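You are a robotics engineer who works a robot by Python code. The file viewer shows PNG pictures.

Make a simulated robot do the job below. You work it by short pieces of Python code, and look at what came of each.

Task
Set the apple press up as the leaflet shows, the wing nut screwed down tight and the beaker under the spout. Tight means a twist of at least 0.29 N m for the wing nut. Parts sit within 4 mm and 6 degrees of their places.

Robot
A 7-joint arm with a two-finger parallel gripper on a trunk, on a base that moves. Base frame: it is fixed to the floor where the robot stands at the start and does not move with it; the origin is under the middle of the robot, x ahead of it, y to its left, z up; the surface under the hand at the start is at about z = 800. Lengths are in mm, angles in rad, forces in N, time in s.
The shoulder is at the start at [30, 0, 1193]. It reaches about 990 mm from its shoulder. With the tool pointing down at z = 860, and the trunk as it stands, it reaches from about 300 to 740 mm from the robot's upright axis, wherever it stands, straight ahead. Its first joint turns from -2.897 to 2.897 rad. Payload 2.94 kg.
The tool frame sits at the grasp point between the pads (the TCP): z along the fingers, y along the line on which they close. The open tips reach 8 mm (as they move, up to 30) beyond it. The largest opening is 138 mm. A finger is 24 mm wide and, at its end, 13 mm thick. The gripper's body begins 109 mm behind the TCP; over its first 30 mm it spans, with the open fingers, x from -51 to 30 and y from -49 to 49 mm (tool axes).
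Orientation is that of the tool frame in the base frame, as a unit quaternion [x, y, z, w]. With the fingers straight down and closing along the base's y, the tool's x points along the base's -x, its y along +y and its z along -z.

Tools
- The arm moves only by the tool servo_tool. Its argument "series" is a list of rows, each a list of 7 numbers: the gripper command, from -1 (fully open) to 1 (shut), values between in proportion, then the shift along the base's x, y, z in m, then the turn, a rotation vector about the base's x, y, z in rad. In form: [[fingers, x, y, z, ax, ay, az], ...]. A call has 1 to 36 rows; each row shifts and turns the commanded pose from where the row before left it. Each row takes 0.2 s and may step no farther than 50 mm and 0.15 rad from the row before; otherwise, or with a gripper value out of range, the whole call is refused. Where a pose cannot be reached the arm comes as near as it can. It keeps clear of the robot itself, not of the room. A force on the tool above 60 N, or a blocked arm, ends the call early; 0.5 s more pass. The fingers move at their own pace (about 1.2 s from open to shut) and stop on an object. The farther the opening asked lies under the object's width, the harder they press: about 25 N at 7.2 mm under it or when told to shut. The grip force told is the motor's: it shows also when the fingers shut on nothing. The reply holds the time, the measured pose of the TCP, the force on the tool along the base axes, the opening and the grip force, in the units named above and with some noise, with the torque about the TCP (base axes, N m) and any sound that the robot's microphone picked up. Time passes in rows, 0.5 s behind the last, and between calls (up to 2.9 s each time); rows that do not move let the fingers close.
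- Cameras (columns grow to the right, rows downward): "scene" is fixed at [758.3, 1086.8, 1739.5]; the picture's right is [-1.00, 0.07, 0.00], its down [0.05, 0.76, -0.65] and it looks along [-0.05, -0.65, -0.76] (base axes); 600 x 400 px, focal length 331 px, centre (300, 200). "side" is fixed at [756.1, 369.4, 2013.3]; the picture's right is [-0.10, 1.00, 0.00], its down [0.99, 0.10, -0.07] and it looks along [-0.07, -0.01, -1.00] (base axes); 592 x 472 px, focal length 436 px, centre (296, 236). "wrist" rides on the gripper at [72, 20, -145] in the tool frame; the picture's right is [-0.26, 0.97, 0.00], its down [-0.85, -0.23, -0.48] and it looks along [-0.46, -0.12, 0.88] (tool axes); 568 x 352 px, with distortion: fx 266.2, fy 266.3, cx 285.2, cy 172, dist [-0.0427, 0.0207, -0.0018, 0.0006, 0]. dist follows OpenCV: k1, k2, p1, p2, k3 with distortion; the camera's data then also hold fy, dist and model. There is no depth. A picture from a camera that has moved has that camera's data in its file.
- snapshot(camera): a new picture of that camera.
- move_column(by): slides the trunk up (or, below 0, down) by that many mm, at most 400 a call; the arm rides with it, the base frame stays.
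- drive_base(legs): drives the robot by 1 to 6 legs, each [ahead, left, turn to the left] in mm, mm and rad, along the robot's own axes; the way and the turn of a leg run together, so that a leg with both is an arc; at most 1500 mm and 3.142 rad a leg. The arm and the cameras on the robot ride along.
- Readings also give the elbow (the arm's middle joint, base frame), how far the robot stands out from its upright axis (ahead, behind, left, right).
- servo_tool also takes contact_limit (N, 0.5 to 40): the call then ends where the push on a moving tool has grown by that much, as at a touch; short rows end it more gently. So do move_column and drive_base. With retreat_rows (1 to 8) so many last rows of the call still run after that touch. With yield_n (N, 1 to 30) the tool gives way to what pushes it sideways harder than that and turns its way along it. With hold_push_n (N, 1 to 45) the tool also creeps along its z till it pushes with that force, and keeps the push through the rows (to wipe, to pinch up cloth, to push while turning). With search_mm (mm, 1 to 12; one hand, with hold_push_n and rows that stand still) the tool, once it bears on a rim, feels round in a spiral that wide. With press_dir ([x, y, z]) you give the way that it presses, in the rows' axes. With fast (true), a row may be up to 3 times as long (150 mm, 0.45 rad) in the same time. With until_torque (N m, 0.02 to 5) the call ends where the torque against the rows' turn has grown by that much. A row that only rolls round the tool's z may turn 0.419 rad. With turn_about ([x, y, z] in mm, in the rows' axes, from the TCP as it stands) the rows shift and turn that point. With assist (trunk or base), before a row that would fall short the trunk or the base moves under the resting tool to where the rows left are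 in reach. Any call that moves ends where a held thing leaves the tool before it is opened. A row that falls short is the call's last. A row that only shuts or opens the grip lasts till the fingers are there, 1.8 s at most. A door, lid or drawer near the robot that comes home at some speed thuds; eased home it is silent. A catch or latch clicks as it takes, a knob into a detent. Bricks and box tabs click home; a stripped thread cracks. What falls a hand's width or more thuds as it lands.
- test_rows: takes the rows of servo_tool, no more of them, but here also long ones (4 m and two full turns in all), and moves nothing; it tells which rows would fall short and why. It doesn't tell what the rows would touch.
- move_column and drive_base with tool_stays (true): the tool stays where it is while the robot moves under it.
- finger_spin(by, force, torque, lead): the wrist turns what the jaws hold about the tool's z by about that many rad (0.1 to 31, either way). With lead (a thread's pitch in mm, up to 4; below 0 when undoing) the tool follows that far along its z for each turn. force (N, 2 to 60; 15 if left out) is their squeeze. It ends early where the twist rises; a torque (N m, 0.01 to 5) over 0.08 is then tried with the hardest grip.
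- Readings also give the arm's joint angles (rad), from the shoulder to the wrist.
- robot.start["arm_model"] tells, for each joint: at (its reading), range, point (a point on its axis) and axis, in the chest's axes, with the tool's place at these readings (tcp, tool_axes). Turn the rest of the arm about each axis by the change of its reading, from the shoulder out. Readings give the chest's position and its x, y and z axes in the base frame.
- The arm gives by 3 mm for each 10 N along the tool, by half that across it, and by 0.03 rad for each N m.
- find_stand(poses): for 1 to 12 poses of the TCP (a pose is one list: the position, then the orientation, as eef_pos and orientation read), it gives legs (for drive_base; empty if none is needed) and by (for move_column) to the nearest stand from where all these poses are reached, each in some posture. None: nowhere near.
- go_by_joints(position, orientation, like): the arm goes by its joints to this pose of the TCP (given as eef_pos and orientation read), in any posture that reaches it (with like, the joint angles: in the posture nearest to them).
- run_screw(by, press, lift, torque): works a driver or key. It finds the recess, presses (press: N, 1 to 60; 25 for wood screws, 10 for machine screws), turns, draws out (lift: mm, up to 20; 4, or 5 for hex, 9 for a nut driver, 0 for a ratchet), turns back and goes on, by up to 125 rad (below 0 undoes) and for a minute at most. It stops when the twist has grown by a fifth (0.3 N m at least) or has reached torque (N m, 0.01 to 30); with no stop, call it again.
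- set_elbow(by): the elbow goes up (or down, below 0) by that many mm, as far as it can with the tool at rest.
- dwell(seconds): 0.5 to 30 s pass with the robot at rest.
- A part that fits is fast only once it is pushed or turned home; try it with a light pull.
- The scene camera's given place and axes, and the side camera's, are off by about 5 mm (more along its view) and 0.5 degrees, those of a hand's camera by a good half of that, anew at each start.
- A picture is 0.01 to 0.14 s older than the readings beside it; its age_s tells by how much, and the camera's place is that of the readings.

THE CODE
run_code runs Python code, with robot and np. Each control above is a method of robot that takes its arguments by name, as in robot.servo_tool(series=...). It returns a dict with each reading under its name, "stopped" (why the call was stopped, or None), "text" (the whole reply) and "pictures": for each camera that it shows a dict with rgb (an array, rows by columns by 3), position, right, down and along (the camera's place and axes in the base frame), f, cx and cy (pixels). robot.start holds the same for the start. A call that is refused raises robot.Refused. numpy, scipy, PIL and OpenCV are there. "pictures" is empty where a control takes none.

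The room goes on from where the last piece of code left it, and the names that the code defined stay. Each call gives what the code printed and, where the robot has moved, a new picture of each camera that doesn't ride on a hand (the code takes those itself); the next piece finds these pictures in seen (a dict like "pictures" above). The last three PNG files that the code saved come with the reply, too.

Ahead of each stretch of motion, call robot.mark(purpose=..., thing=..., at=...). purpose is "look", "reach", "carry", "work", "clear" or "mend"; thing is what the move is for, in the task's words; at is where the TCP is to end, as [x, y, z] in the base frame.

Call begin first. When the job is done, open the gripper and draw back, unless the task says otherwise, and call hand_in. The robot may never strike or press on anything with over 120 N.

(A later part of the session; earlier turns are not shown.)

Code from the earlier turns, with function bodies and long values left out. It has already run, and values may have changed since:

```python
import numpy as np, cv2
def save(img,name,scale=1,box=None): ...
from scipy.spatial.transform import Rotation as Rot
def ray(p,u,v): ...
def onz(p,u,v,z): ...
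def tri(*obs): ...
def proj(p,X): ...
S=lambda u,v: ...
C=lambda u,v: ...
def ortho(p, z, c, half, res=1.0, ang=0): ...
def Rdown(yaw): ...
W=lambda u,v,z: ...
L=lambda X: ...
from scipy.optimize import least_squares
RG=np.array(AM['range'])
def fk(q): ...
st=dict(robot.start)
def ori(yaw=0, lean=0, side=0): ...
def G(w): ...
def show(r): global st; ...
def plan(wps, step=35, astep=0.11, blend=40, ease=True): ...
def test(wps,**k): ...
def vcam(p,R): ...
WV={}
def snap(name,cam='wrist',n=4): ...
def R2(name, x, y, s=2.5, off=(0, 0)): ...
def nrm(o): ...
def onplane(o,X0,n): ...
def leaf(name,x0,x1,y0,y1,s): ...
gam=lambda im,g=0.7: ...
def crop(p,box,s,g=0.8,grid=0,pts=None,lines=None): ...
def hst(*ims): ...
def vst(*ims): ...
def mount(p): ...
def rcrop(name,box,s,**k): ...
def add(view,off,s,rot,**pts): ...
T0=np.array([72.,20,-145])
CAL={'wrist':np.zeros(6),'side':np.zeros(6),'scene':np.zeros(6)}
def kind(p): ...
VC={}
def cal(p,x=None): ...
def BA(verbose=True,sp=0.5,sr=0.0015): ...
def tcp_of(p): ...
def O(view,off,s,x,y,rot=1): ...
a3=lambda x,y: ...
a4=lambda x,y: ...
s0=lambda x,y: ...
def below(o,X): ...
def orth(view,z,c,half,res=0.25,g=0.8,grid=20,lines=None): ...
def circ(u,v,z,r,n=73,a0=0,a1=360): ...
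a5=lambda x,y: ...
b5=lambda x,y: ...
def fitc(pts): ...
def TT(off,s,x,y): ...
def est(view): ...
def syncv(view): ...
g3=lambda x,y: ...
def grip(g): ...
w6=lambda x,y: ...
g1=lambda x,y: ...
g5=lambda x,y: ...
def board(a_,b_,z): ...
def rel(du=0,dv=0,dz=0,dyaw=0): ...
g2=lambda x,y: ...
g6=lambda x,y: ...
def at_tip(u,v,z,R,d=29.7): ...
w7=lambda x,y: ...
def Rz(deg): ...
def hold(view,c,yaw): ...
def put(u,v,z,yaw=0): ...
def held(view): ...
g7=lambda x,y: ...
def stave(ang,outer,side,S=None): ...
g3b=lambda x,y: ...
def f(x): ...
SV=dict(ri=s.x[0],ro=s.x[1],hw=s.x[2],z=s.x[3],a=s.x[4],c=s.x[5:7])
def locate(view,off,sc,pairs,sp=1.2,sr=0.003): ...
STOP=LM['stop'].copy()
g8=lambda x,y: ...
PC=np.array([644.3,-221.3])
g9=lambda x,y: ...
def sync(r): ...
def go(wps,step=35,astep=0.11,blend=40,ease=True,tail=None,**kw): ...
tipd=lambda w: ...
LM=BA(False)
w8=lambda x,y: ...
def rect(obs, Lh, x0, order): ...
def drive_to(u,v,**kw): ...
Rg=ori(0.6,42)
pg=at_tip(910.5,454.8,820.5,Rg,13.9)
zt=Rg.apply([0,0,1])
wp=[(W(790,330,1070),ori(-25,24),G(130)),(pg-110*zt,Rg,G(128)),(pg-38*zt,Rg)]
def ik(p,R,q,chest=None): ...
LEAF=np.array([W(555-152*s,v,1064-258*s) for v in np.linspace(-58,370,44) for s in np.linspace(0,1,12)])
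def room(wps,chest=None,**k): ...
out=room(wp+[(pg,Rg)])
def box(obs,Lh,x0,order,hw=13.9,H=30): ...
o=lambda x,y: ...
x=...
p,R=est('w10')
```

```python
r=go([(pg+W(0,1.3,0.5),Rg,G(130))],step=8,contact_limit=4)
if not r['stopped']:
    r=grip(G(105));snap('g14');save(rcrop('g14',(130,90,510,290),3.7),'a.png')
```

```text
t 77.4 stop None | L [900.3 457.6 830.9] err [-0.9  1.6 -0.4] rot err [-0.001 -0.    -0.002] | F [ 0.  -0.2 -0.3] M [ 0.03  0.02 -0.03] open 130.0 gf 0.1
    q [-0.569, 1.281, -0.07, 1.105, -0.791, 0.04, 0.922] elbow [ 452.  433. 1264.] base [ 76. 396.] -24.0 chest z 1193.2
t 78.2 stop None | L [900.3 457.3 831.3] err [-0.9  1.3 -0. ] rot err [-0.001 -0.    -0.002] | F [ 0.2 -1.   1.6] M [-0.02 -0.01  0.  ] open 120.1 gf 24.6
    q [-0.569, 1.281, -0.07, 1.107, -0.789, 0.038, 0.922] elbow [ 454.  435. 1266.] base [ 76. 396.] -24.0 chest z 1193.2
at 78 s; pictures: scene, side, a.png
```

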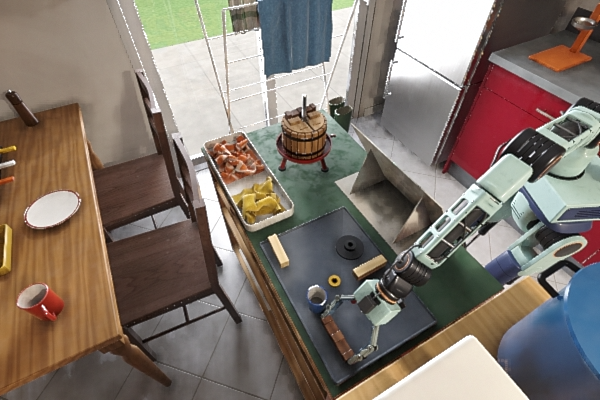

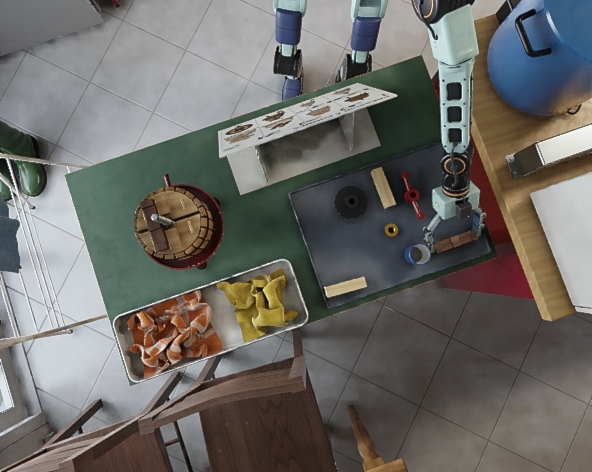

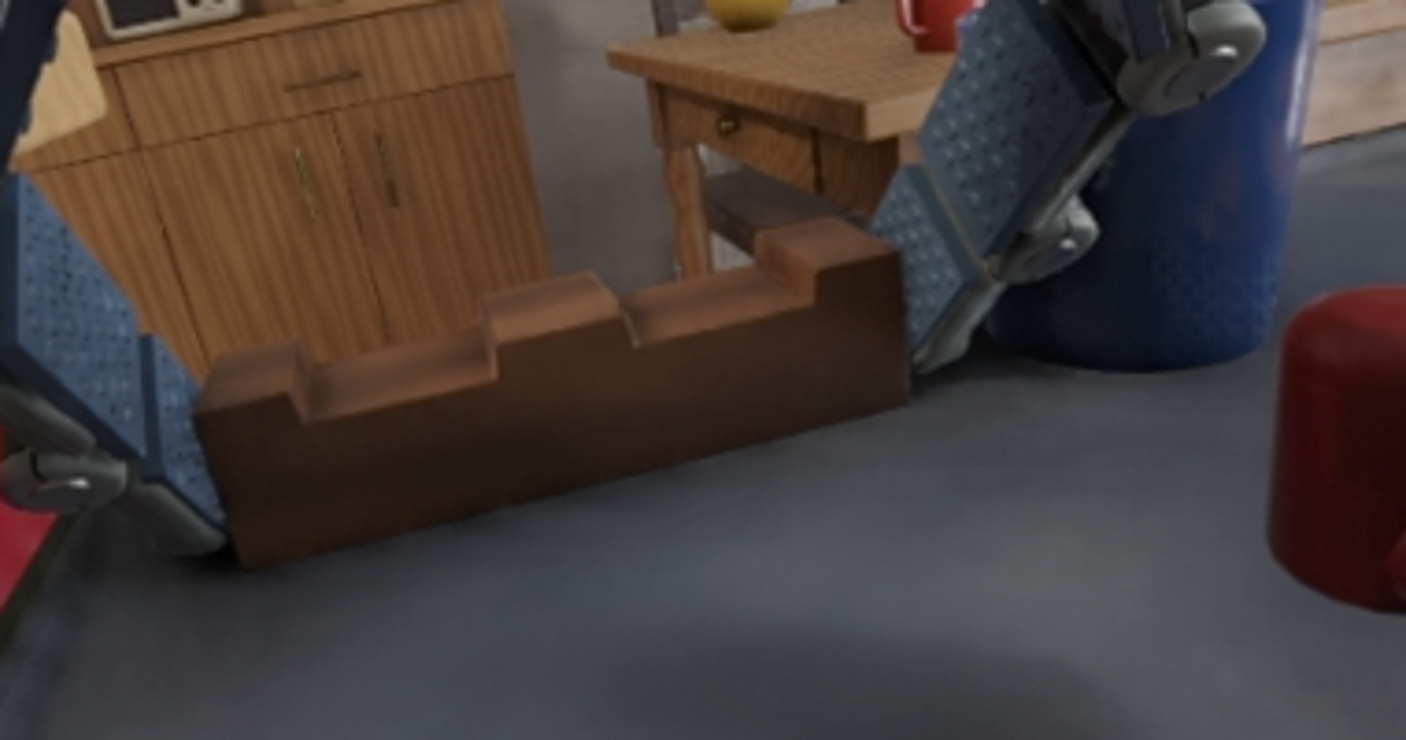

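```python
o=lambda x,y:O('g14',(130,90),3.7,x,y)
x=box([o(192,414),o(213,360),o(835,217),o(901,250),o(244,572),o(909,404)],60,(912,454,836,90),[(1,1,0),(1,-1,0),(-1,-1,0),(-1,1,0),(1,1,1),(-1,1,1)],14,28)
hold('g14',x[:3],x[3])
V2=-194.2
robot.mark(purpose='carry',thing='second dark block',at=list(put(PC[0],V2,1033.5)[0]))
wp=[put(900,462,940,90),put(790,200,1090,50),put(680,-90,1105,8),put(PC[0],V2+2,1085,0),put(PC[0],V2,1054,0)]
t=test(wp,step=33,blend=45);out=room(wp,step=33,blend=45)
if 'every row' in t['text'] and out[:,2].min()>75 and out[:,3].min()>80 and out[:,4].min()>50 and out[:,5].min()>30:
    r=go(wp,step=33,blend=45);snap('g15');print(held('g15'))
    save(rcrop('g15',(110,50,450,340),4),'a.png')
```

```text
box [912.   456.16 836.46  90.24] [ 0.4 -1.3 -0.8  0.6  1.1 -0.4 -0.6 -0.7  0.5  0.7 -0.6  1.1]
in tool [-11.834  -0.087   4.116]
28 every row is in reach
ik err 0.0 min elbow angle 0.9 | to leaflet: forearm, hand, camera, fingers [121. 122. 117.  67.] last q [ 0.17  1.04 -0.08  0.91 -0.71  0.86  1.33]
t 84.3 stop None | L [ 644.5 -182.4 1048.7] err [ 0.2  0.3 -0.4] rot err [-0.004  0.001 -0.   ] | F [-0.1 -1.1 -1.3] M [-0.02 -0.01 -0.01] open 120.1 gf 25.1
    q [0.035, 1.063, -0.374, 0.918, -0.391, 0.796, 1.211] elbow [ 393.  231. 1343.] base [ 76. 396.] -24.0 chest z 1195.3
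(array([ 644.124, -192.479, 1053.979]), array([-0.168,  0.138, -0.127]))
at 84 s; pictures: scene, side, a.png
```

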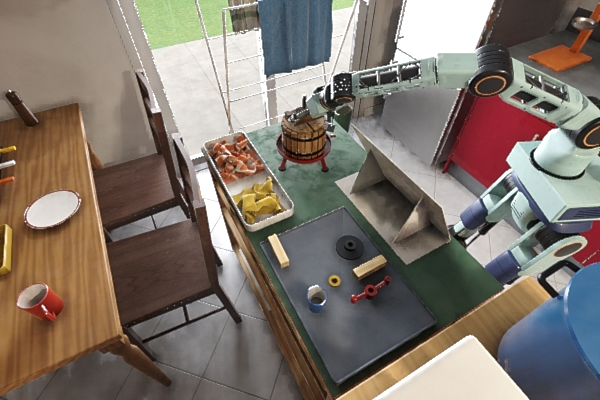

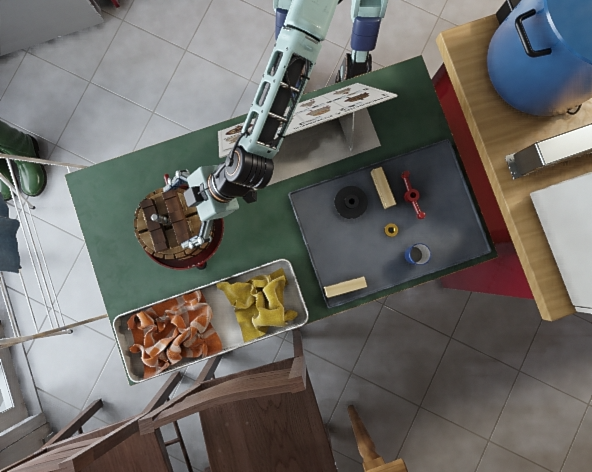

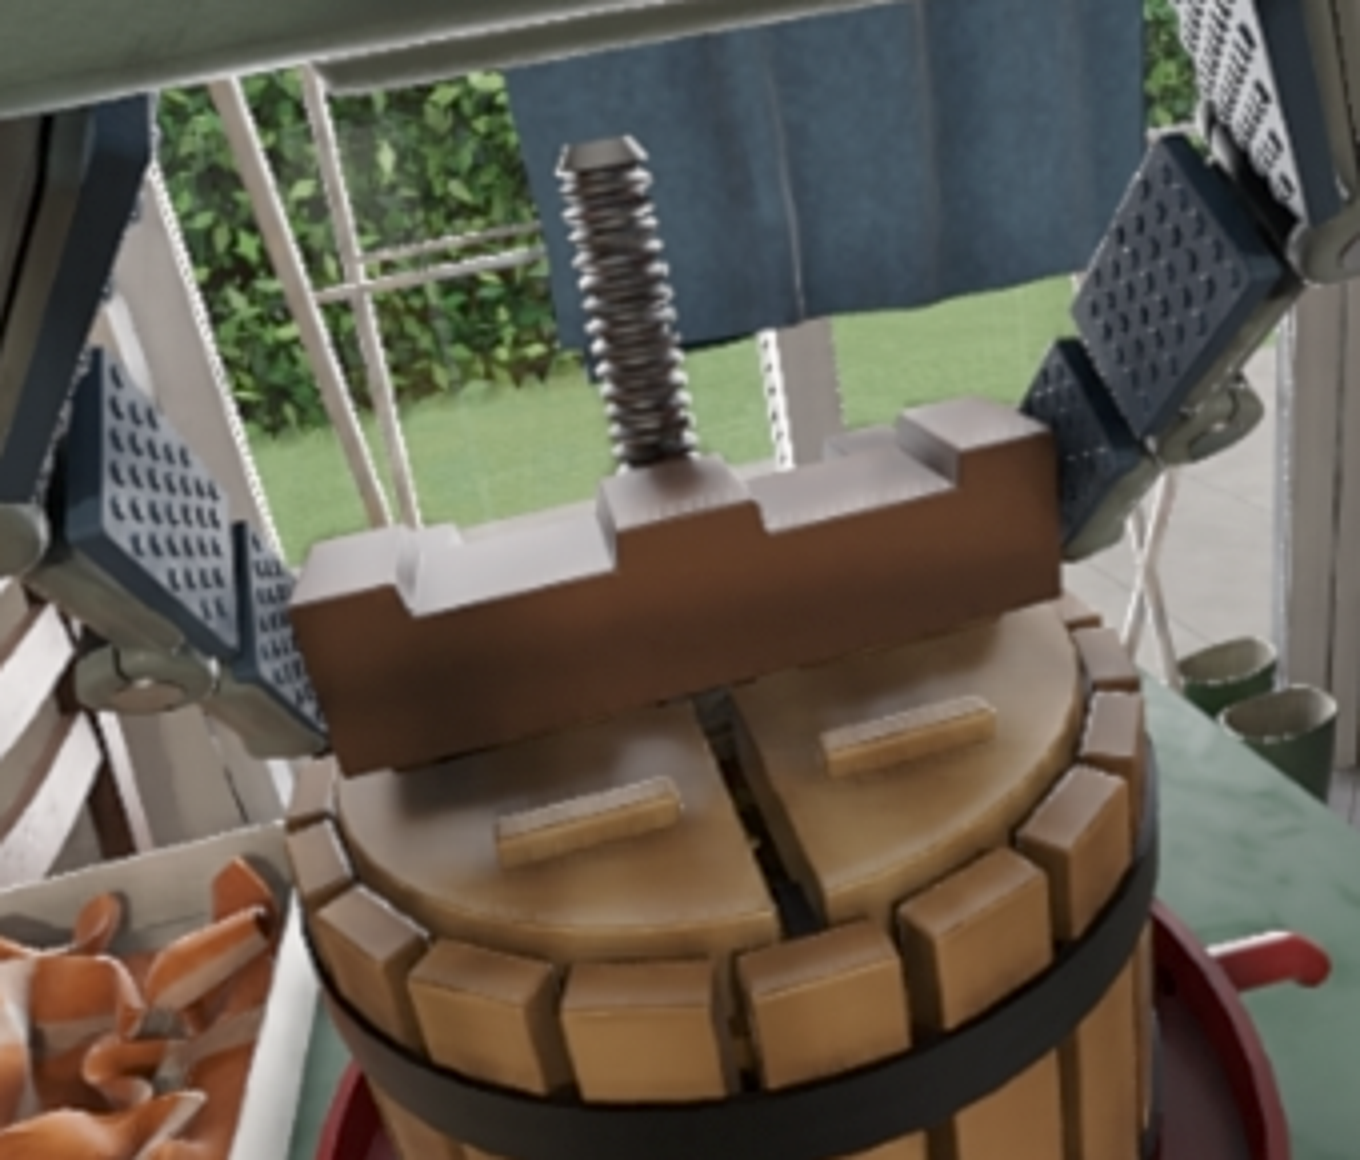

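```python
locate('g15',(110,50),4,[(STOP,(599,142))]*2+[(stave(*k),p) for k,p in [((90,1,-1),(747,992)),((90,1,1),(901,959)),((90,0,-1),(738,953)),((90,0,1),(877,920)),((72,1,-1),(559,1014)),((72,1,1),(715,1014)),((72,0,-1),(571,963)),((72,0,1),(711,960)),((54,1,-1),(407,976)),((54,1,1),(530,1006)),((36,1,-1),(314,913)),((36,1,1),(384,963)),((108,1,-1),(934,941)),((108,1,1),(1048,878)),((126,1,-1),(1068,856)),((126,1,1),(1124,783)),((144,1,-1),(1131,760)),((144,1,1),(1140,700)),((18,1,-1),(285,836))]]+[(W(685.9,-178.9,1010.3),(497,817)),(W(656.9,-178.8,1010.3),(668,775)),(W(631.5,-179.1,1010.3),(820,734)),(W(602.8,-178.6,1010.3),(978,695))])
print(held('g15'))
o=lambda x,y:O('g15',(110,50),4,x,y)
x=box([o(287,607),o(311,547),o(983,396),o(1054,430),o(344,777),o(1062,597)],60,(644,-194,1054,0),[(1,1,0),(1,-1,0),(-1,-1,0),(-1,1,0),(1,1,1),(-1,1,1)],14,28)
```

```text
located g15 [ 1.9 -0.1 -1.5  6.6 -0.6 -5.8] px [[-0.2, -1.9], [-0.2, -1.9], [-1.4, -2.2], [0.8, -0.1], [-0.0, -0.8], [0.2, 0.6], [-0.4, 0.5], [1.8, 1.6], [-0.8, -0.5], [-0.8, 0.0], [0.1, -0.2], [2.3, -0.4], [-0.3, 0.3], [1.0, -0.2], [-0.7, -0.4], [0.7, 0.4], [-0.4, 0.3], [-0.5, 0.2], [-1.0, -0.4], [-0.8, 0.9], [0.2, 0.1], [0.6, 0.4], [-0.1, 0.8], [1.3, 0.2], [0.7, 0.4]] TCP [ 646.4 -179.5 1048.8]
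(array([ 646.391, -191.048, 1053.618]), array([0.247, 0.386, 0.02 ]))
box [ 646.16 -190.99 1053.7     0.48] [ 0.  -1.  -0.4  0.6  1.3 -0.2 -0.8 -1.   0.6  0.7 -0.6  1. ]
at 84 s; pictures: none, as the robot has not moved
```

```python
def locate2(view,off,sc,staves,pairs,sp=1.5,sr=0.004):
    uv=np.array([O(view,off,sc,*p[1])[1:] for p in staves+pairs])
    def f(x):
        S=dict(SV);S['hw']=SV['hw']+x[6];S['z']=SV['z']+x[7];S['ro']=SV['ro']+x[8];S['ri']=SV['ri']-x[8]
        X=np.array([stave(*k,S) for k,_ in staves]+[p[0] for p in pairs])
        return np.r_[((proj(cal(view,CAL['wrist']+x[:6]),X)-uv)/0.5).ravel(),x[:6]/np.array([sp]*3+[sr]*3),x[6:]/0.4]
    s=least_squares(f,np.zeros(9),x_scale=[1,1,1,.003,.003,.003,1,1,1]);VC[view]=s.x[:6]
    print('located',view,(s.x[:6]*[1,1,1,1e3,1e3,1e3]).round(1),s.x[6:].round(2),'rms',(s.fun[:-9].std()*.5).round(2),(s.fun[2*len(staves):-9]*.5).round(1),'TCP',L(est(view)[0]).round(1))
sv=[((90,1,-1),(747,992)),((90,1,1),(901,959)),((90,0,-1),(738,953)),((90,0,1),(877,920)),((72,1,-1),(559,1014)),((72,1,1),(715,1014)),((72,0,-1),(571,963)),((72,0,1),(711,960)),((54,1,-1),(407,976)),((54,1,1),(530,1006)),((36,1,-1),(314,913)),((36,1,1),(384,963)),((108,1,-1),(934,941)),((108,1,1),(1048,878)),((126,1,-1),(1068,856)),((126,1,1),(1124,783)),((144,1,-1),(1131,760)),((144,1,1),(1140,700)),((18,1,-1),(285,836))]
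pr=[(STOP,(599,142))]*3+[(W(685.9,-178.9,1010.3),(497,817)),(W(656.9,-178.8,1010.3),(668,775)),(W(631.5,-179.1,1010.3),(820,734)),(W(602.8,-178.6,1010.3),(978,695))]
locate2('g15',(110,50),4,sv,pr);print(held('g15'),L(STOP),L(LM['stop']))
g12=lambda x,y:O('g12',(120,90),4,x,y)
for a,b in [((516,937),(497,817)),((694,885),(668,775)),((844,838),(820,734)),((1008,791),(978,695))]:
    X,e=tri(g12(*a),o(*b) if 0 else O('g15',(110,50),4,*b));print(L(X).round(1),e)
ls=[circ(*PC,1005.5,73.2)]+[np.array([stave(a,1,-1),stave(a,1,1),stave(a,0,1),stave(a,0,-1),stave(a,1,-1)]) for a in range(0,199,18)]+[circ(*PC,1107,5.3)]
save(rcrop(cal('g15'),(165,70,415,320),5,lines=ls),'a.png')
```

```text
located g15 [ 2.3 -0.3 -0.9  7.8 -2.3 -6.3] [ 0.22 -0.22 -0.3 ] rms 0.8 [-0.2 -1.  -0.2 -1.  -0.2 -1.   0.8  0.6 -0.1  1.1  1.2  0.5  0.5  0.7] TCP [ 646.4 -180.  1048.3]
(array([ 646.429, -191.545, 1053.08 ]), array([ 0.337,  0.43 , -0.046])) [ 644.513 -221.539 1107.   ] [ 644.255 -221.487 1107.253]
[ 685.7 -178.9 1009.7] [0.2, 0.2]
[ 657.  -178.8 1009.5] [0.1, 0.1]
[ 631.1 -179.  1009.7] [0.3, 0.3]
[ 602.6 -178.6 1009.6] [0.1, 0.1]
at 84 s; pictures: a.png
```

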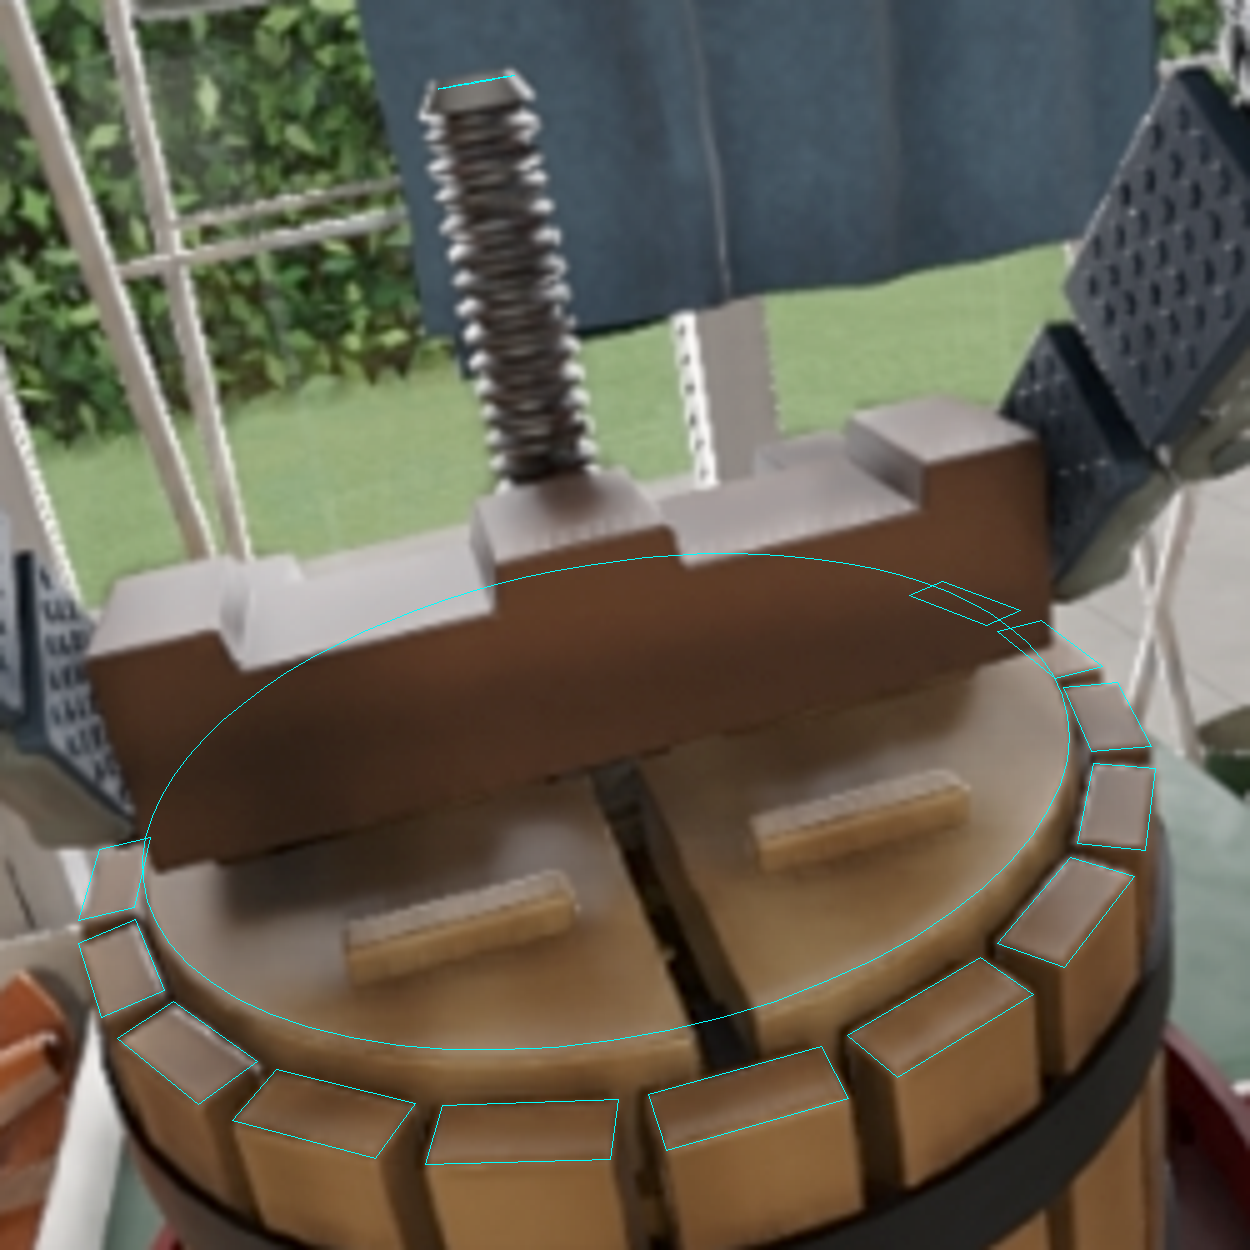

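```python
r=go([rel(-1.9,-2.5,-2,-0.25),rel(-1.9,-2.5,-24,-0.25)],step=4.5,blend=2,contact_limit=4)
snap('g16');print(held('g16'))
save(rcrop('g16',(110,30,450,330),4),'a.png')
```

```text
t 86.5 stop stopped in row 8: the force on the tool changed by as much as was asked; the commanded pose now lies on the row's line, as far along as the tool got | L [ 641.9 -184.8 1028.6] err [-0.6  0.4  0. ] rot err [-0.003 -0.001  0.005] | F [ 0.3 -0.1  0.5] M [0.04 0.   0.03] open 120.1 gf 24.8
    q [0.037, 1.087, -0.38, 0.929, -0.391, 0.761, 1.229] elbow [ 394.  228. 1337.] base [ 76. 396.] -24.0 chest z 1195.2
(array([ 641.233, -196.159, 1033.199]), array([-0.228, -0.009, -0.074]))
at 87 s; pictures: scene, side, a.png
```

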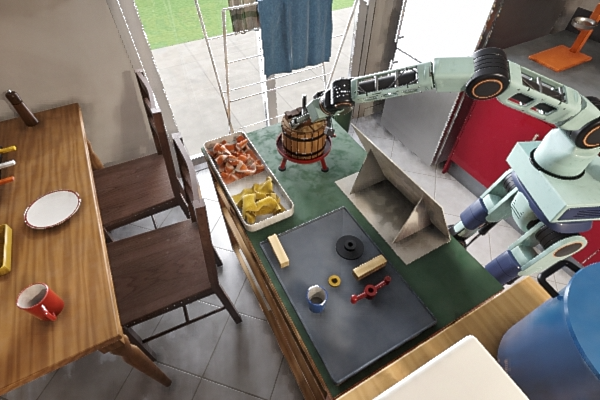

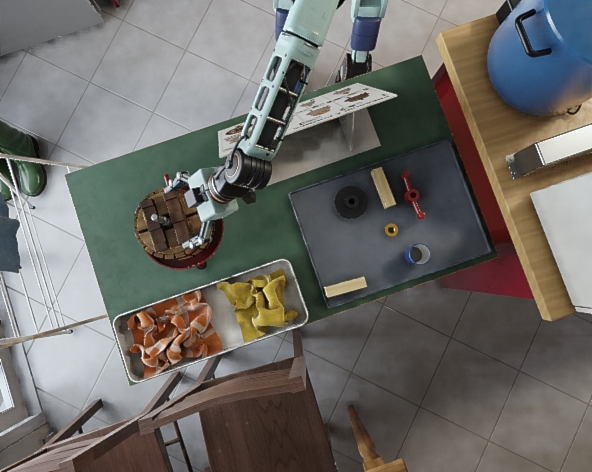

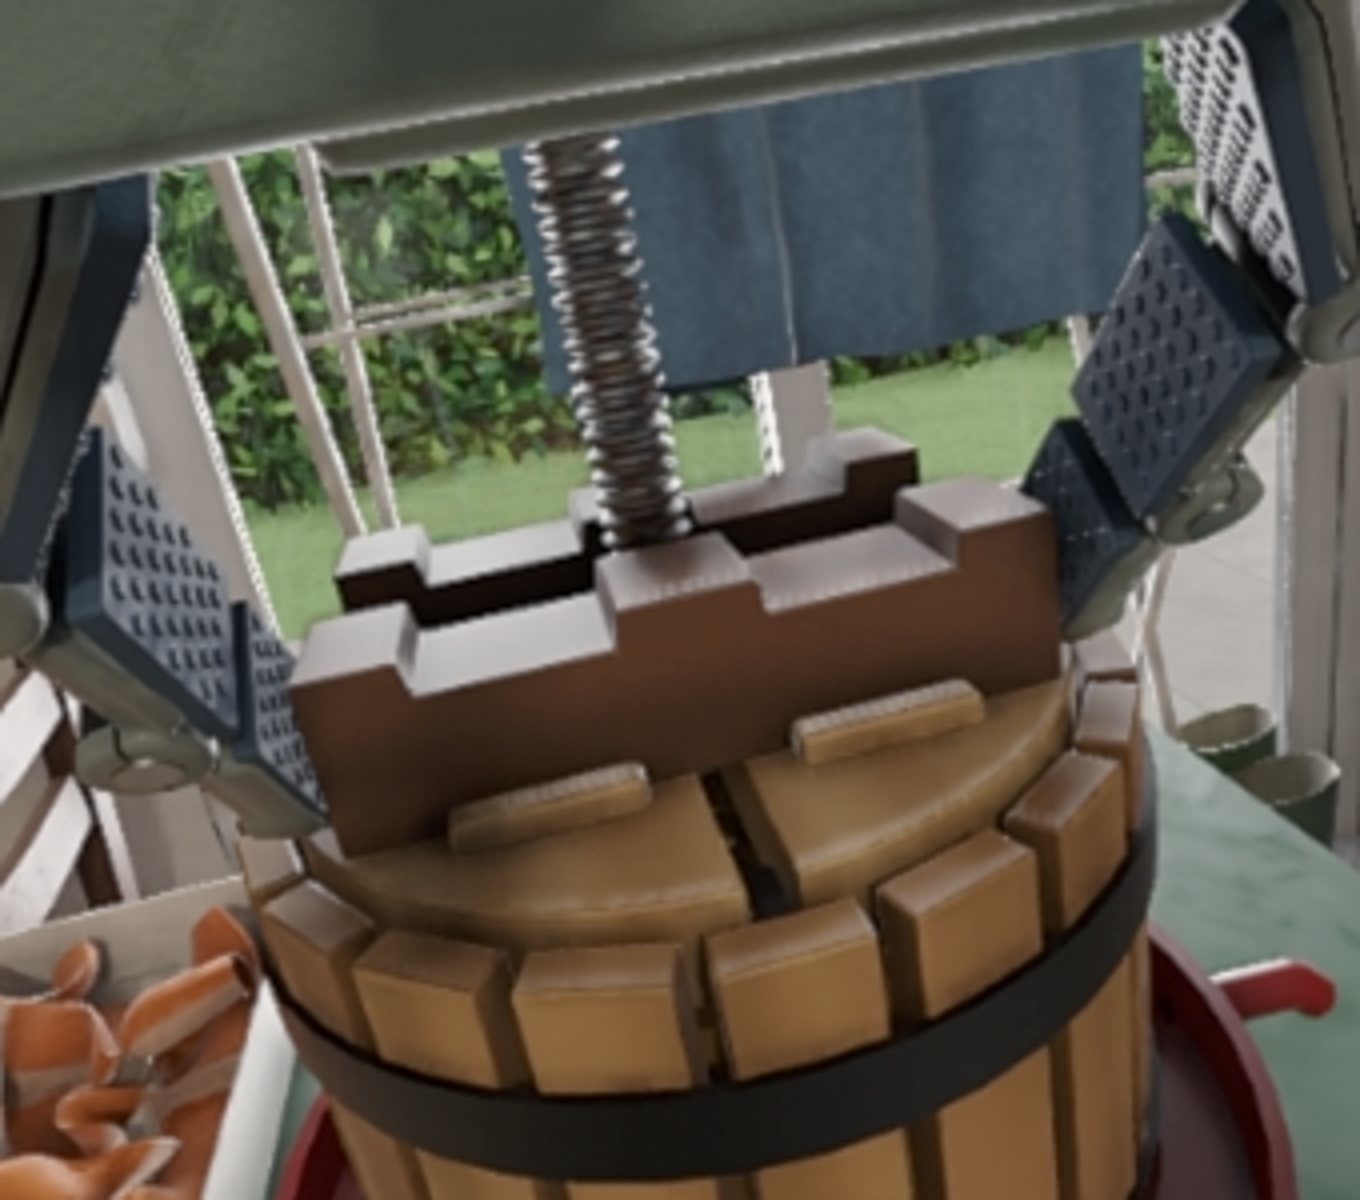

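```python
sv=[((90,1,-1),(719,970)),((90,1,1),(879,935)),((90,0,-1),(703,936)),((90,0,1),(852,897)),((72,1,-1),(511,991)),((72,1,1),(678,989)),((72,0,-1),(525,951)),((72,0,1),(678,943)),((54,1,-1),(351,965)),((54,1,1),(478,990)),((36,1,-1),(259,906)),((36,1,1),(329,952)),((108,1,-1),(914,915)),((108,1,1),(1037,852)),((126,1,-1),(1059,830)),((126,1,1),(1121,760)),((144,1,-1),(1128,741)),((144,1,1),(1138,683))]
pr=[(W(685.7,-178.9,1009.7),(451,808)),(W(657,-178.8,1009.6),(634,760)),(W(631.1,-179.0,1009.7),(791,722)),(W(602.6,-178.6,1009.6),(961,677))]
locate2('g16',(110,30),4,sv,pr);h=held('g16');print(h)
if abs(h[0][0]-PC[0])<1.8:
    robot.mark(purpose='clear',thing='second dark block',at=list(W(648,-140,1090)))
    grip(G(135))
    Rg=ori(-88.6,15);pg=at_tip(709,322.5,818,Rg,16.7)
    robot.mark(purpose='reach',thing='first light block',at=list(pg))
    wp=[rel(0,35,55),(W(700,-40,1100),ori(-90,33)),(W(709,280,1030),ori(-89,18)),(pg+W(0,0,110),Rg)]
    t=test(wp);out=room(wp)
    if 'every row' in t['text'] and out[:,2].min()>75 and out[:,5].min()>30:
        r=go(wp)
        r=drive_to(80,167,tool_stays=True)
        snap('w11');save(rcrop('w11',(0,0,568,352),2.5),'a.png')
```

```text
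located g16 [ 2.7 -0.9 -2.5  1.2 -2.9 -0.2] [ 0.27  0.   -0.29] rms 0.59 [-0.2  0.5 -0.3 -0.2 -0.7  0.5 -0.3 -0.5] TCP [ 644.  -182.4 1028.5]
(array([ 643.906, -193.897, 1033.416]), array([-0.121,  0.042, -0.21 ]))
t 87.2 stop None | L [ 641.9 -184.8 1028.6] err [-0.6  0.4  0. ] rot err [-0.001  0.     0.004] | F [ 1.1  0.9 -0.3] M [-0.    0.02  0.01] open 135.3 gf 0.1
    q [0.037, 1.087, -0.38, 0.929, -0.391, 0.761, 1.229] elbow [ 394.  228. 1337.] base [ 76. 396.] -24.0 chest z 1195.3
20 every row is in reach
ik err 0.0 min elbow angle 0.91 | to leaflet: forearm, hand, camera, fingers [198. 114. 113.  48.] last q [-0.66  0.94 -0.37  1.31  0.05  0.92  1.53]
t 91.7 stop None | L [708.8 327.9 944.2] err [-0.1  1.1  0.1] rot err [ 0.004 -0.    -0.   ] | F [-0.7  0.1  0. ] M [-0.01 -0.03 -0.01] open 135.3 gf 0.0
    q [-0.536, 0.909, -0.159, 1.312, -0.168, 0.93, 1.662] elbow [ 405.  418. 1388.] base [ 76. 396.] -24.0 chest z 1195.1
t 96.9 stop None | L [709.5 327.3 944.1] err [0. 0. 0.] rot err [0. 0. 0.] | F [-0.7 -1.5 -0.3] M [-0.03  0.05 -0.04] open 135.3 gf 0.1
    q [-0.883, 1.031, -0.148, 1.065, -0.127, 1.145, 1.983] elbow [ 404.  294. 1350.] base [ 77. 170.] -24.3 chest z 1194.5
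    chest [  81.798  166.467 1194.5  ]
at 97 s; pictures: scene, side, a.png
```

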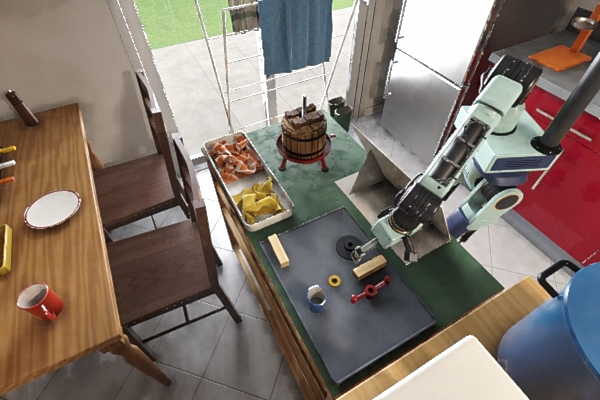

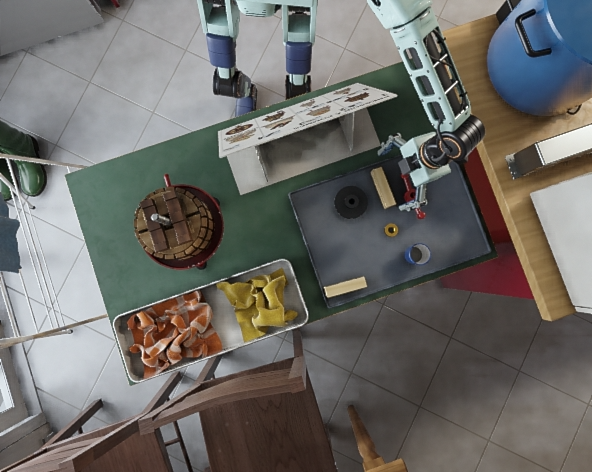

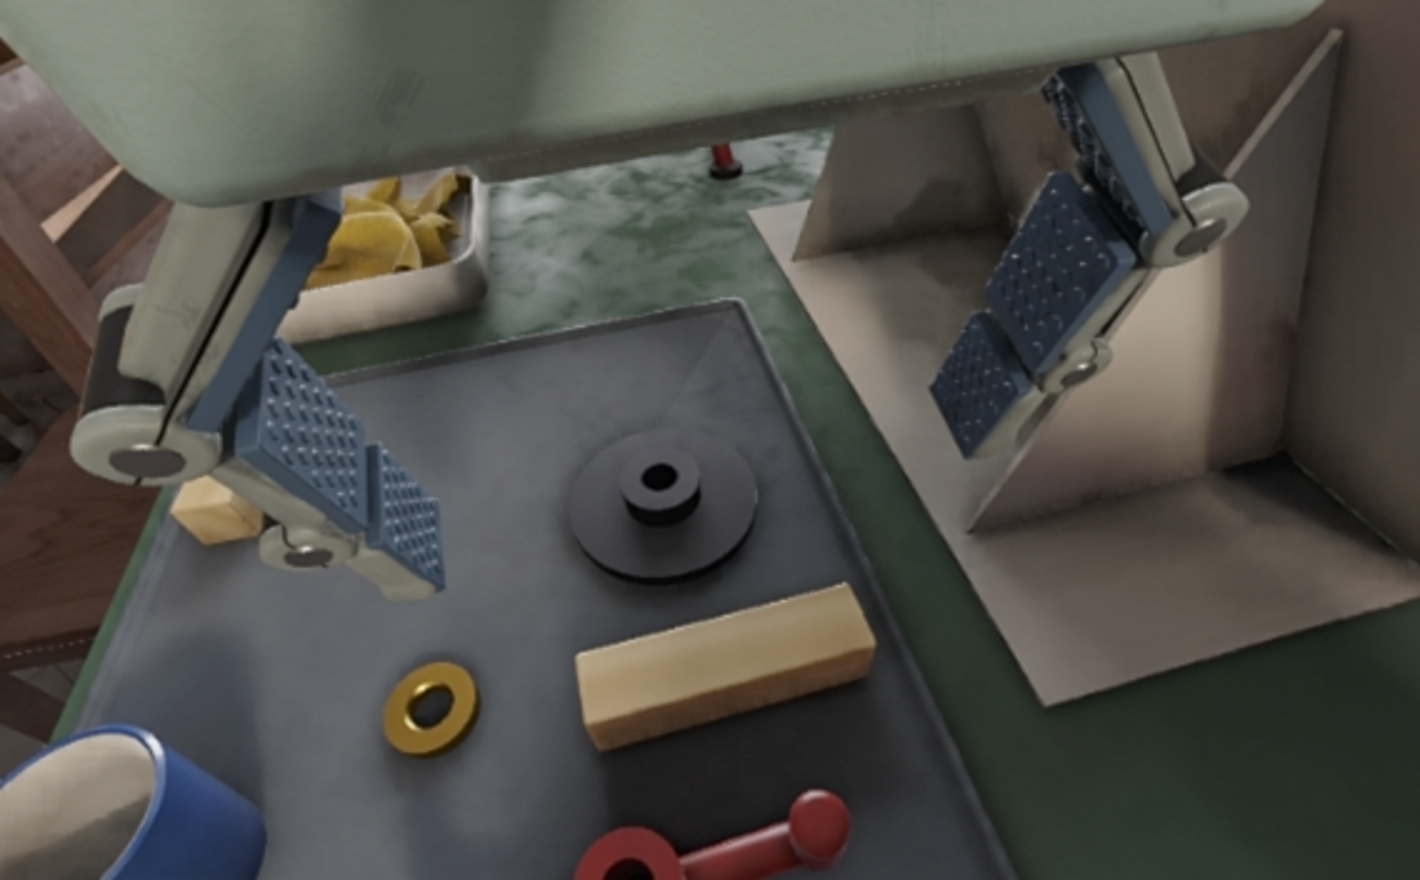

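```python
add('w11',(0,0),2.5,1,plate=(659,476),washer=(429,707),l2fr=(575,654),l2fl=(584,727),l2nr=(847,582),l2nl=(876,643))
LM=BA(False,sp=1.0,sr=0.0025)
print([(k,L(LM[k]).round(1)) for k in ('l2fl','l2fr','l2nl','l2nr','plate','washer','nut','beaker','stop')])
syncv('w11')
c=np.mean([L(LM[k]) for k in ('l2fl','l2fr','l2nl','l2nr')],0);print(c)
pg=at_tip(c[0],c[1]-1,c[2]-15.5,Rg,16.7)
r=go([(pg+W(0,4,25),Rg,G(124))])
r=go([(pg,)],step=18,contact_limit=6)
if not r['stopped']:
    r=grip(G(95));snap('g17');save(rcrop('g17',(130,110,460,290),4.2),'a.png')
```

```text
{'wrist': (array([-0. ,  0.7, -0.3]), array([ 1.5, -0.6, -3.8])), 'side': (array([-0.6,  0.6,  2.4]), array([2.9, 1.6, 0.3])), 'scene': (array([2. , 1.4, 4.2]), array([ 4.9, -5.5, -3.1]))} sd [0.355 0.394 0.494] [1.814 1.7   1.281]
[('l2fl', array([763. , 337.9, 834.2])), ('l2fr', array([763.5, 310. , 834.6])), ('l2nl', array([653.7, 335. , 834.4])), ('l2nr', array([654.3, 307.5, 833.9])), ('plate', array([716.8, 227. , 828.7])), ('washer', array([825.5, 306.6, 814.5])), ('nut', array([755.9, 389.7, 834.7])), ('beaker', array([909.7, 343.3, 869.6])), ('stop', array([ 644.2, -221.3, 1107. ]))]
sync [-0.2  0.  -0. ] [-0.002  0.     0.   ]
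[708.642 322.583 834.292]
t 98.4 stop None | L [708.5 329.2 859.5] err [-0.  -0.7 -0.4] rot err [ 0.001  0.005 -0.001] | F [1.  0.2 0.2] M [ 0.01 -0.03 -0.02] open 123.1 gf 0.0
    q [-0.887, 1.176, -0.152, 1.033, -0.12, 1.04, 2.012] elbow [ 421.  299. 1300.] base [ 77. 170.] -24.3 chest z 1194.5
t 99.8 stop None | L [707.7 326.  835.8] err [-0.8  0.1  0.9] rot err [ 0.001  0.005 -0.001] | F [ 0.2 -0.1  0.9] M [-0.01  0.02  0.  ] open 123.1 gf 0.1
    q [-0.881, 1.222, -0.152, 1.018, -0.117, 1.009, 2.014] elbow [ 426.  303. 1285.] base [ 77. 170.] -24.3 chest z 1194.5
t 100.6 stop None | L [707.6 325.9 836. ] err [-1.   0.   1.1] rot err [ 0.     0.002 -0.   ] | F [-1.   0.4  0. ] M [-0.04 -0.02 -0.02] open 110.0 gf 25.0
    q [-0.881, 1.222, -0.152, 1.019, -0.117, 1.009, 2.014] elbow [ 426.  303. 1285.] base [ 77. 170.] -24.3 chest z 1194.5
at 101 s; pictures: scene, side, a.png
```

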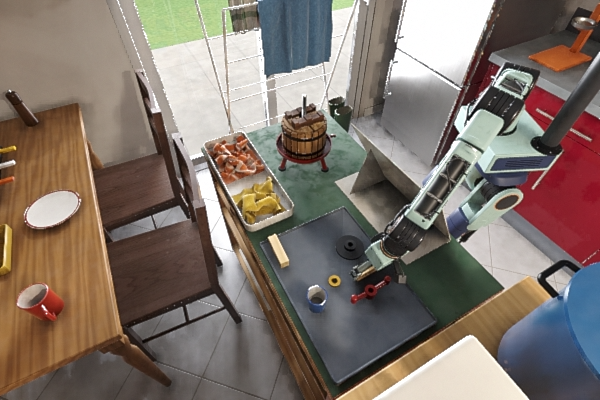

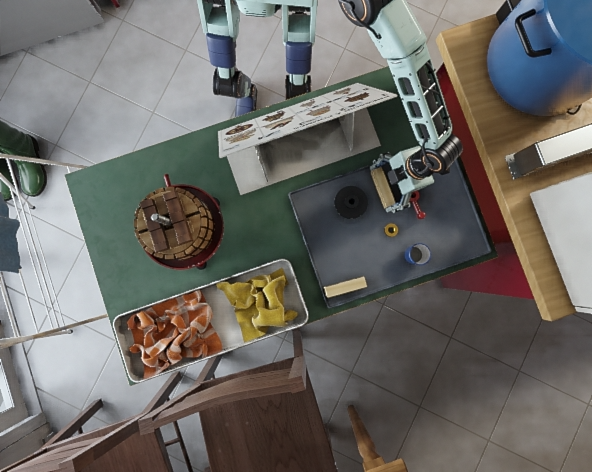

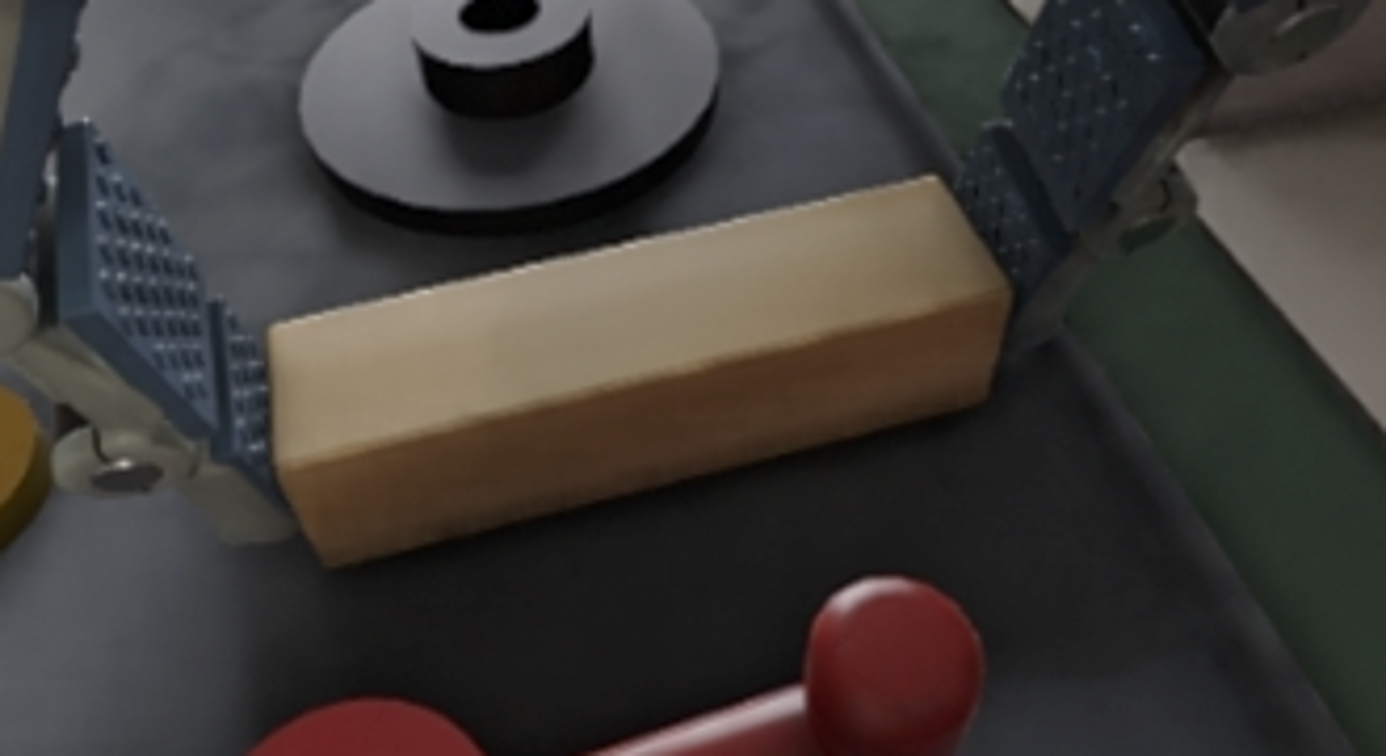

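```python
o=lambda x,y:O('g17',(130,110),4.2,x,y)
ORD=[(1,1,0),(1,-1,0),(-1,-1,0),(-1,1,0),(1,1,1),(-1,1,1)]
x=box([o(276,474),o(268,326),o(935,174),o(1012,285),o(328,570),o(988,402)],55,(709,322,836,0),ORD,14,28)
hold('g17',x[:3],x[3])
U1=644.1+27.4;U2=644.1-27.4
robot.mark(purpose='carry',thing='first light block',at=list(put(U1,-221.6,1055.5,90)[0]))
wp=[put(712,315,930,6),put(730,130,1085,50),put(700,-110,1100,88),put(688,-215,1090,90),put(U1,-221.6,1071,90)]
t=test(wp,step=33,blend=45);out=room(wp,step=33,blend=45)
ok=lambda:'every row' in t['text'] and out[:,2].min()>75 and out[:,3].min()>80 and out[:,4].min()>50 and out[:,5].min()>30
if ok():
    r=go(wp,step=33,blend=45);snap('g18');print(held('g18'))
    save(rcrop('g18',(120,90,460,352),4),'a.png')
```

```text
box [707.86 321.48 833.41   1.71] [ 0.2  0.5 -0.1  0.2  0.2  0.7 -0.7 -0.7 -0.4 -0.7  0.9  0.1]
in tool [-3.994 -0.409  4.105]
24 every row is in reach
ik err 0.0 min elbow angle 1.04 | to leaflet: forearm, hand, camera, fingers [122. 152. 148.  89.] last q [ 0.16  0.77 -0.14  1.17  0.3   1.01 -0.8 ]
t 105.9 stop None | L [ 666.1 -222.3 1075.7] err [-0.5 -1.2  1.8] rot err [-0.004  0.002 -0.   ] | F [-0.3 -0.4 -1.1] M [-0.04  0.03  0.01] open 110.0 gf 24.8
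    q [0.396, 0.784, 0.3, 1.164, -0.079, 0.997, -0.585] elbow [ 304.  -41. 1429.] base [ 77. 170.] -24.3 chest z 1194.3
(array([ 670.182, -221.443, 1071.868]), array([-0.022,  0.273, 89.909]))
at 106 s; pictures: scene, side, a.png
```

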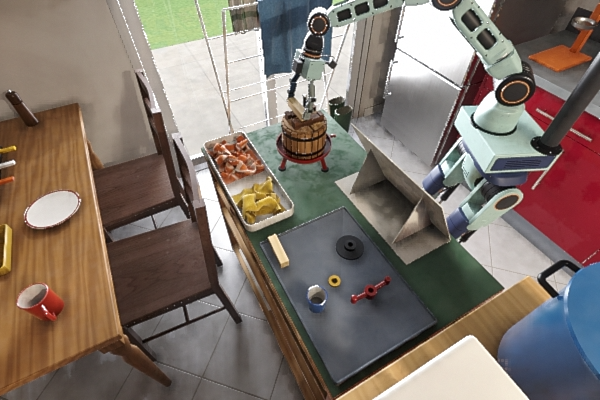

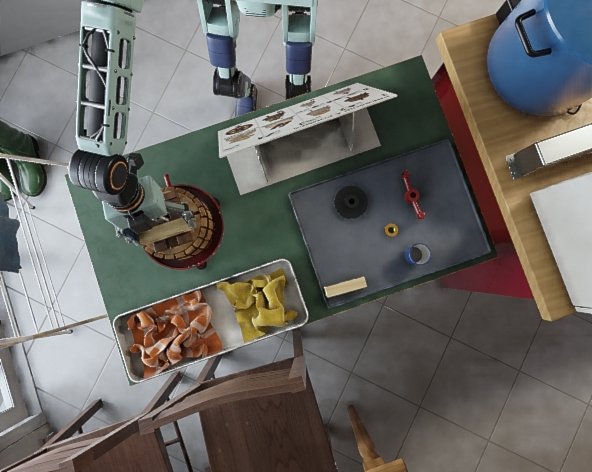

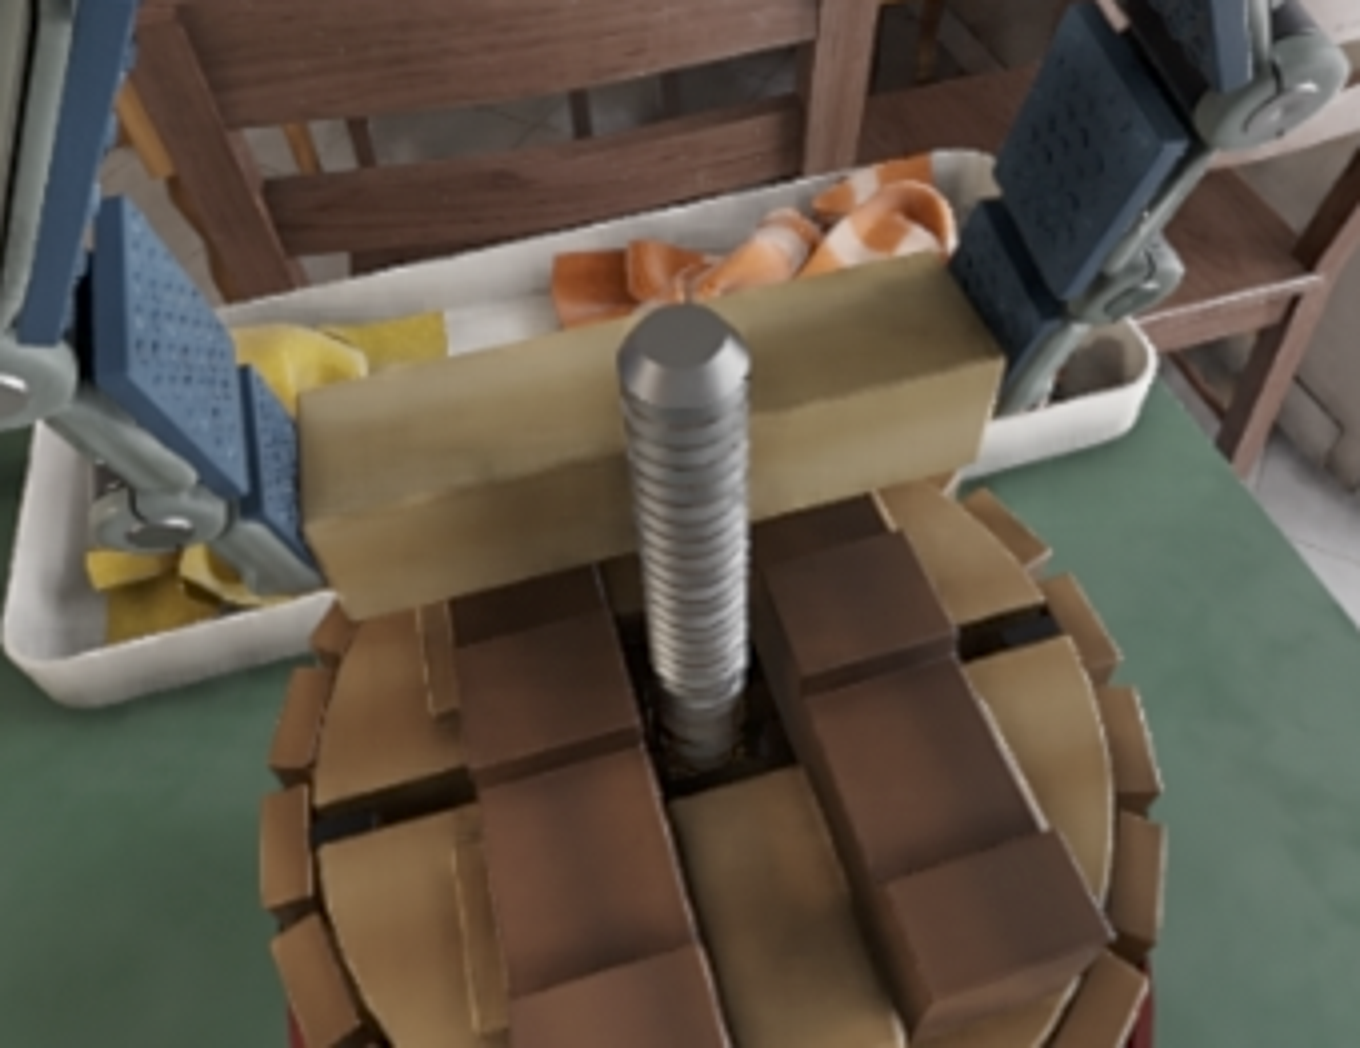

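```python
STOP=W(644.3,-221.4,1107.1)
sv=[((90,1,-1),(260,797)),((90,1,1),(262,910)),((72,1,1),(267,768)),((72,1,-1),(294,668)),((108,1,-1),(271,943)),((270,1,1),(1070,571)),((270,1,-1),(1124,658)),((252,1,1),(1136,686)),((252,1,-1),(1163,793)),((234,1,1),(1167,824)),((234,1,-1),(1159,947)),((216,1,1),(1149,981)),((288,1,-1),(1054,553)),((288,1,1),(987,486))]
locate2('g18',(120,90),4,sv,[(STOP,(682,337))]*3);h=held('g18');print(h)
o=lambda x,y:O('g18',(120,90),4,x,y)
print('left',[L(onz(*o(*p),1033.5)).round(1)[:2] for p in [(455,647),(606,607),(640,724),(470,768),(510,997),(698,944)]])
print('right',[L(onz(*o(*p),1033.5)).round(1)[:2] for p in [(760,570),(902,530),(960,637),(802,680),(882,881),(1054,827),(1117,937),(934,999)]])
x=box([o(303,528),o(297,392),o(936,247),o(1006,352),o(353,622),o(979,463)],55,(671,-222,1071,90),ORD,14,28)
d=np.array([U1,-221.6])-x[:2]
if np.abs(d).max()<4:
    r=go([rel(d[0],d[1],-3,90-x[3]),rel(d[0],d[1],1055.5-x[2]-4,90-x[3])],step=4.5,blend=2,contact_limit=4)
    snap('g19');print(held('g19'))
    save(rcrop('g19',(120,70,460,352),4),'a.png')
```

```text
located g18 [-0.4  0.8  0.7 -2.6  0.5  0.8] [ 0.09 -0.25 -0.26] rms 0.31 [-0.  -0.1 -0.  -0.1 -0.  -0.1] TCP [ 666.5 -221.6 1075.2]
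(array([ 671.449, -222.112, 1072.231]), array([-0.135,  0.14 , 89.884]))
left [array([ 655.2, -181.5]), array([ 655.1, -208. ]), array([ 633. , -208.3]), array([ 633.6, -180.8]), array([ 600.4, -181.4]), array([ 599.7, -208. ])]
right [array([ 654.3, -235.8]), array([ 654.6, -262.9]), array([ 632.3, -263.4]), array([ 632.7, -235.6]), array([ 600.3, -235.8]), array([ 600.2, -262.9]), array([ 584.5, -263.8]), array([ 584.5, -236.5])]
box [ 671.37 -222.38 1072.28   89.75] [-0.1  0.  -0.   1.   1.1  0.7 -0.6 -0.9 -0.4 -0.7  0.1 -0.2]
t 108.0 stop stopped in row 7: the force on the tool changed by as much as was asked; the commanded pose now lies on the row's line, as far along as the tool got | L [ 665.9 -220.7 1057. ] err [-0.8 -0.3  0. ] rot err [ 0.003 -0.     0.002] | F [ 0.9 -0.3  0.8] M [-0.02  0.01 -0.01] open 110.0 gf 24.8
    q [0.401, 0.805, 0.302, 1.185, -0.075, 0.962, -0.599] elbow [ 304.  -42. 1421.] base [ 77. 170.] -24.3 chest z 1194.3
(array([ 672.557, -222.83 , 1054.567]), array([-0.048, -0.184, 90.377]))
at 108 s; pictures: scene, side, a.png
```

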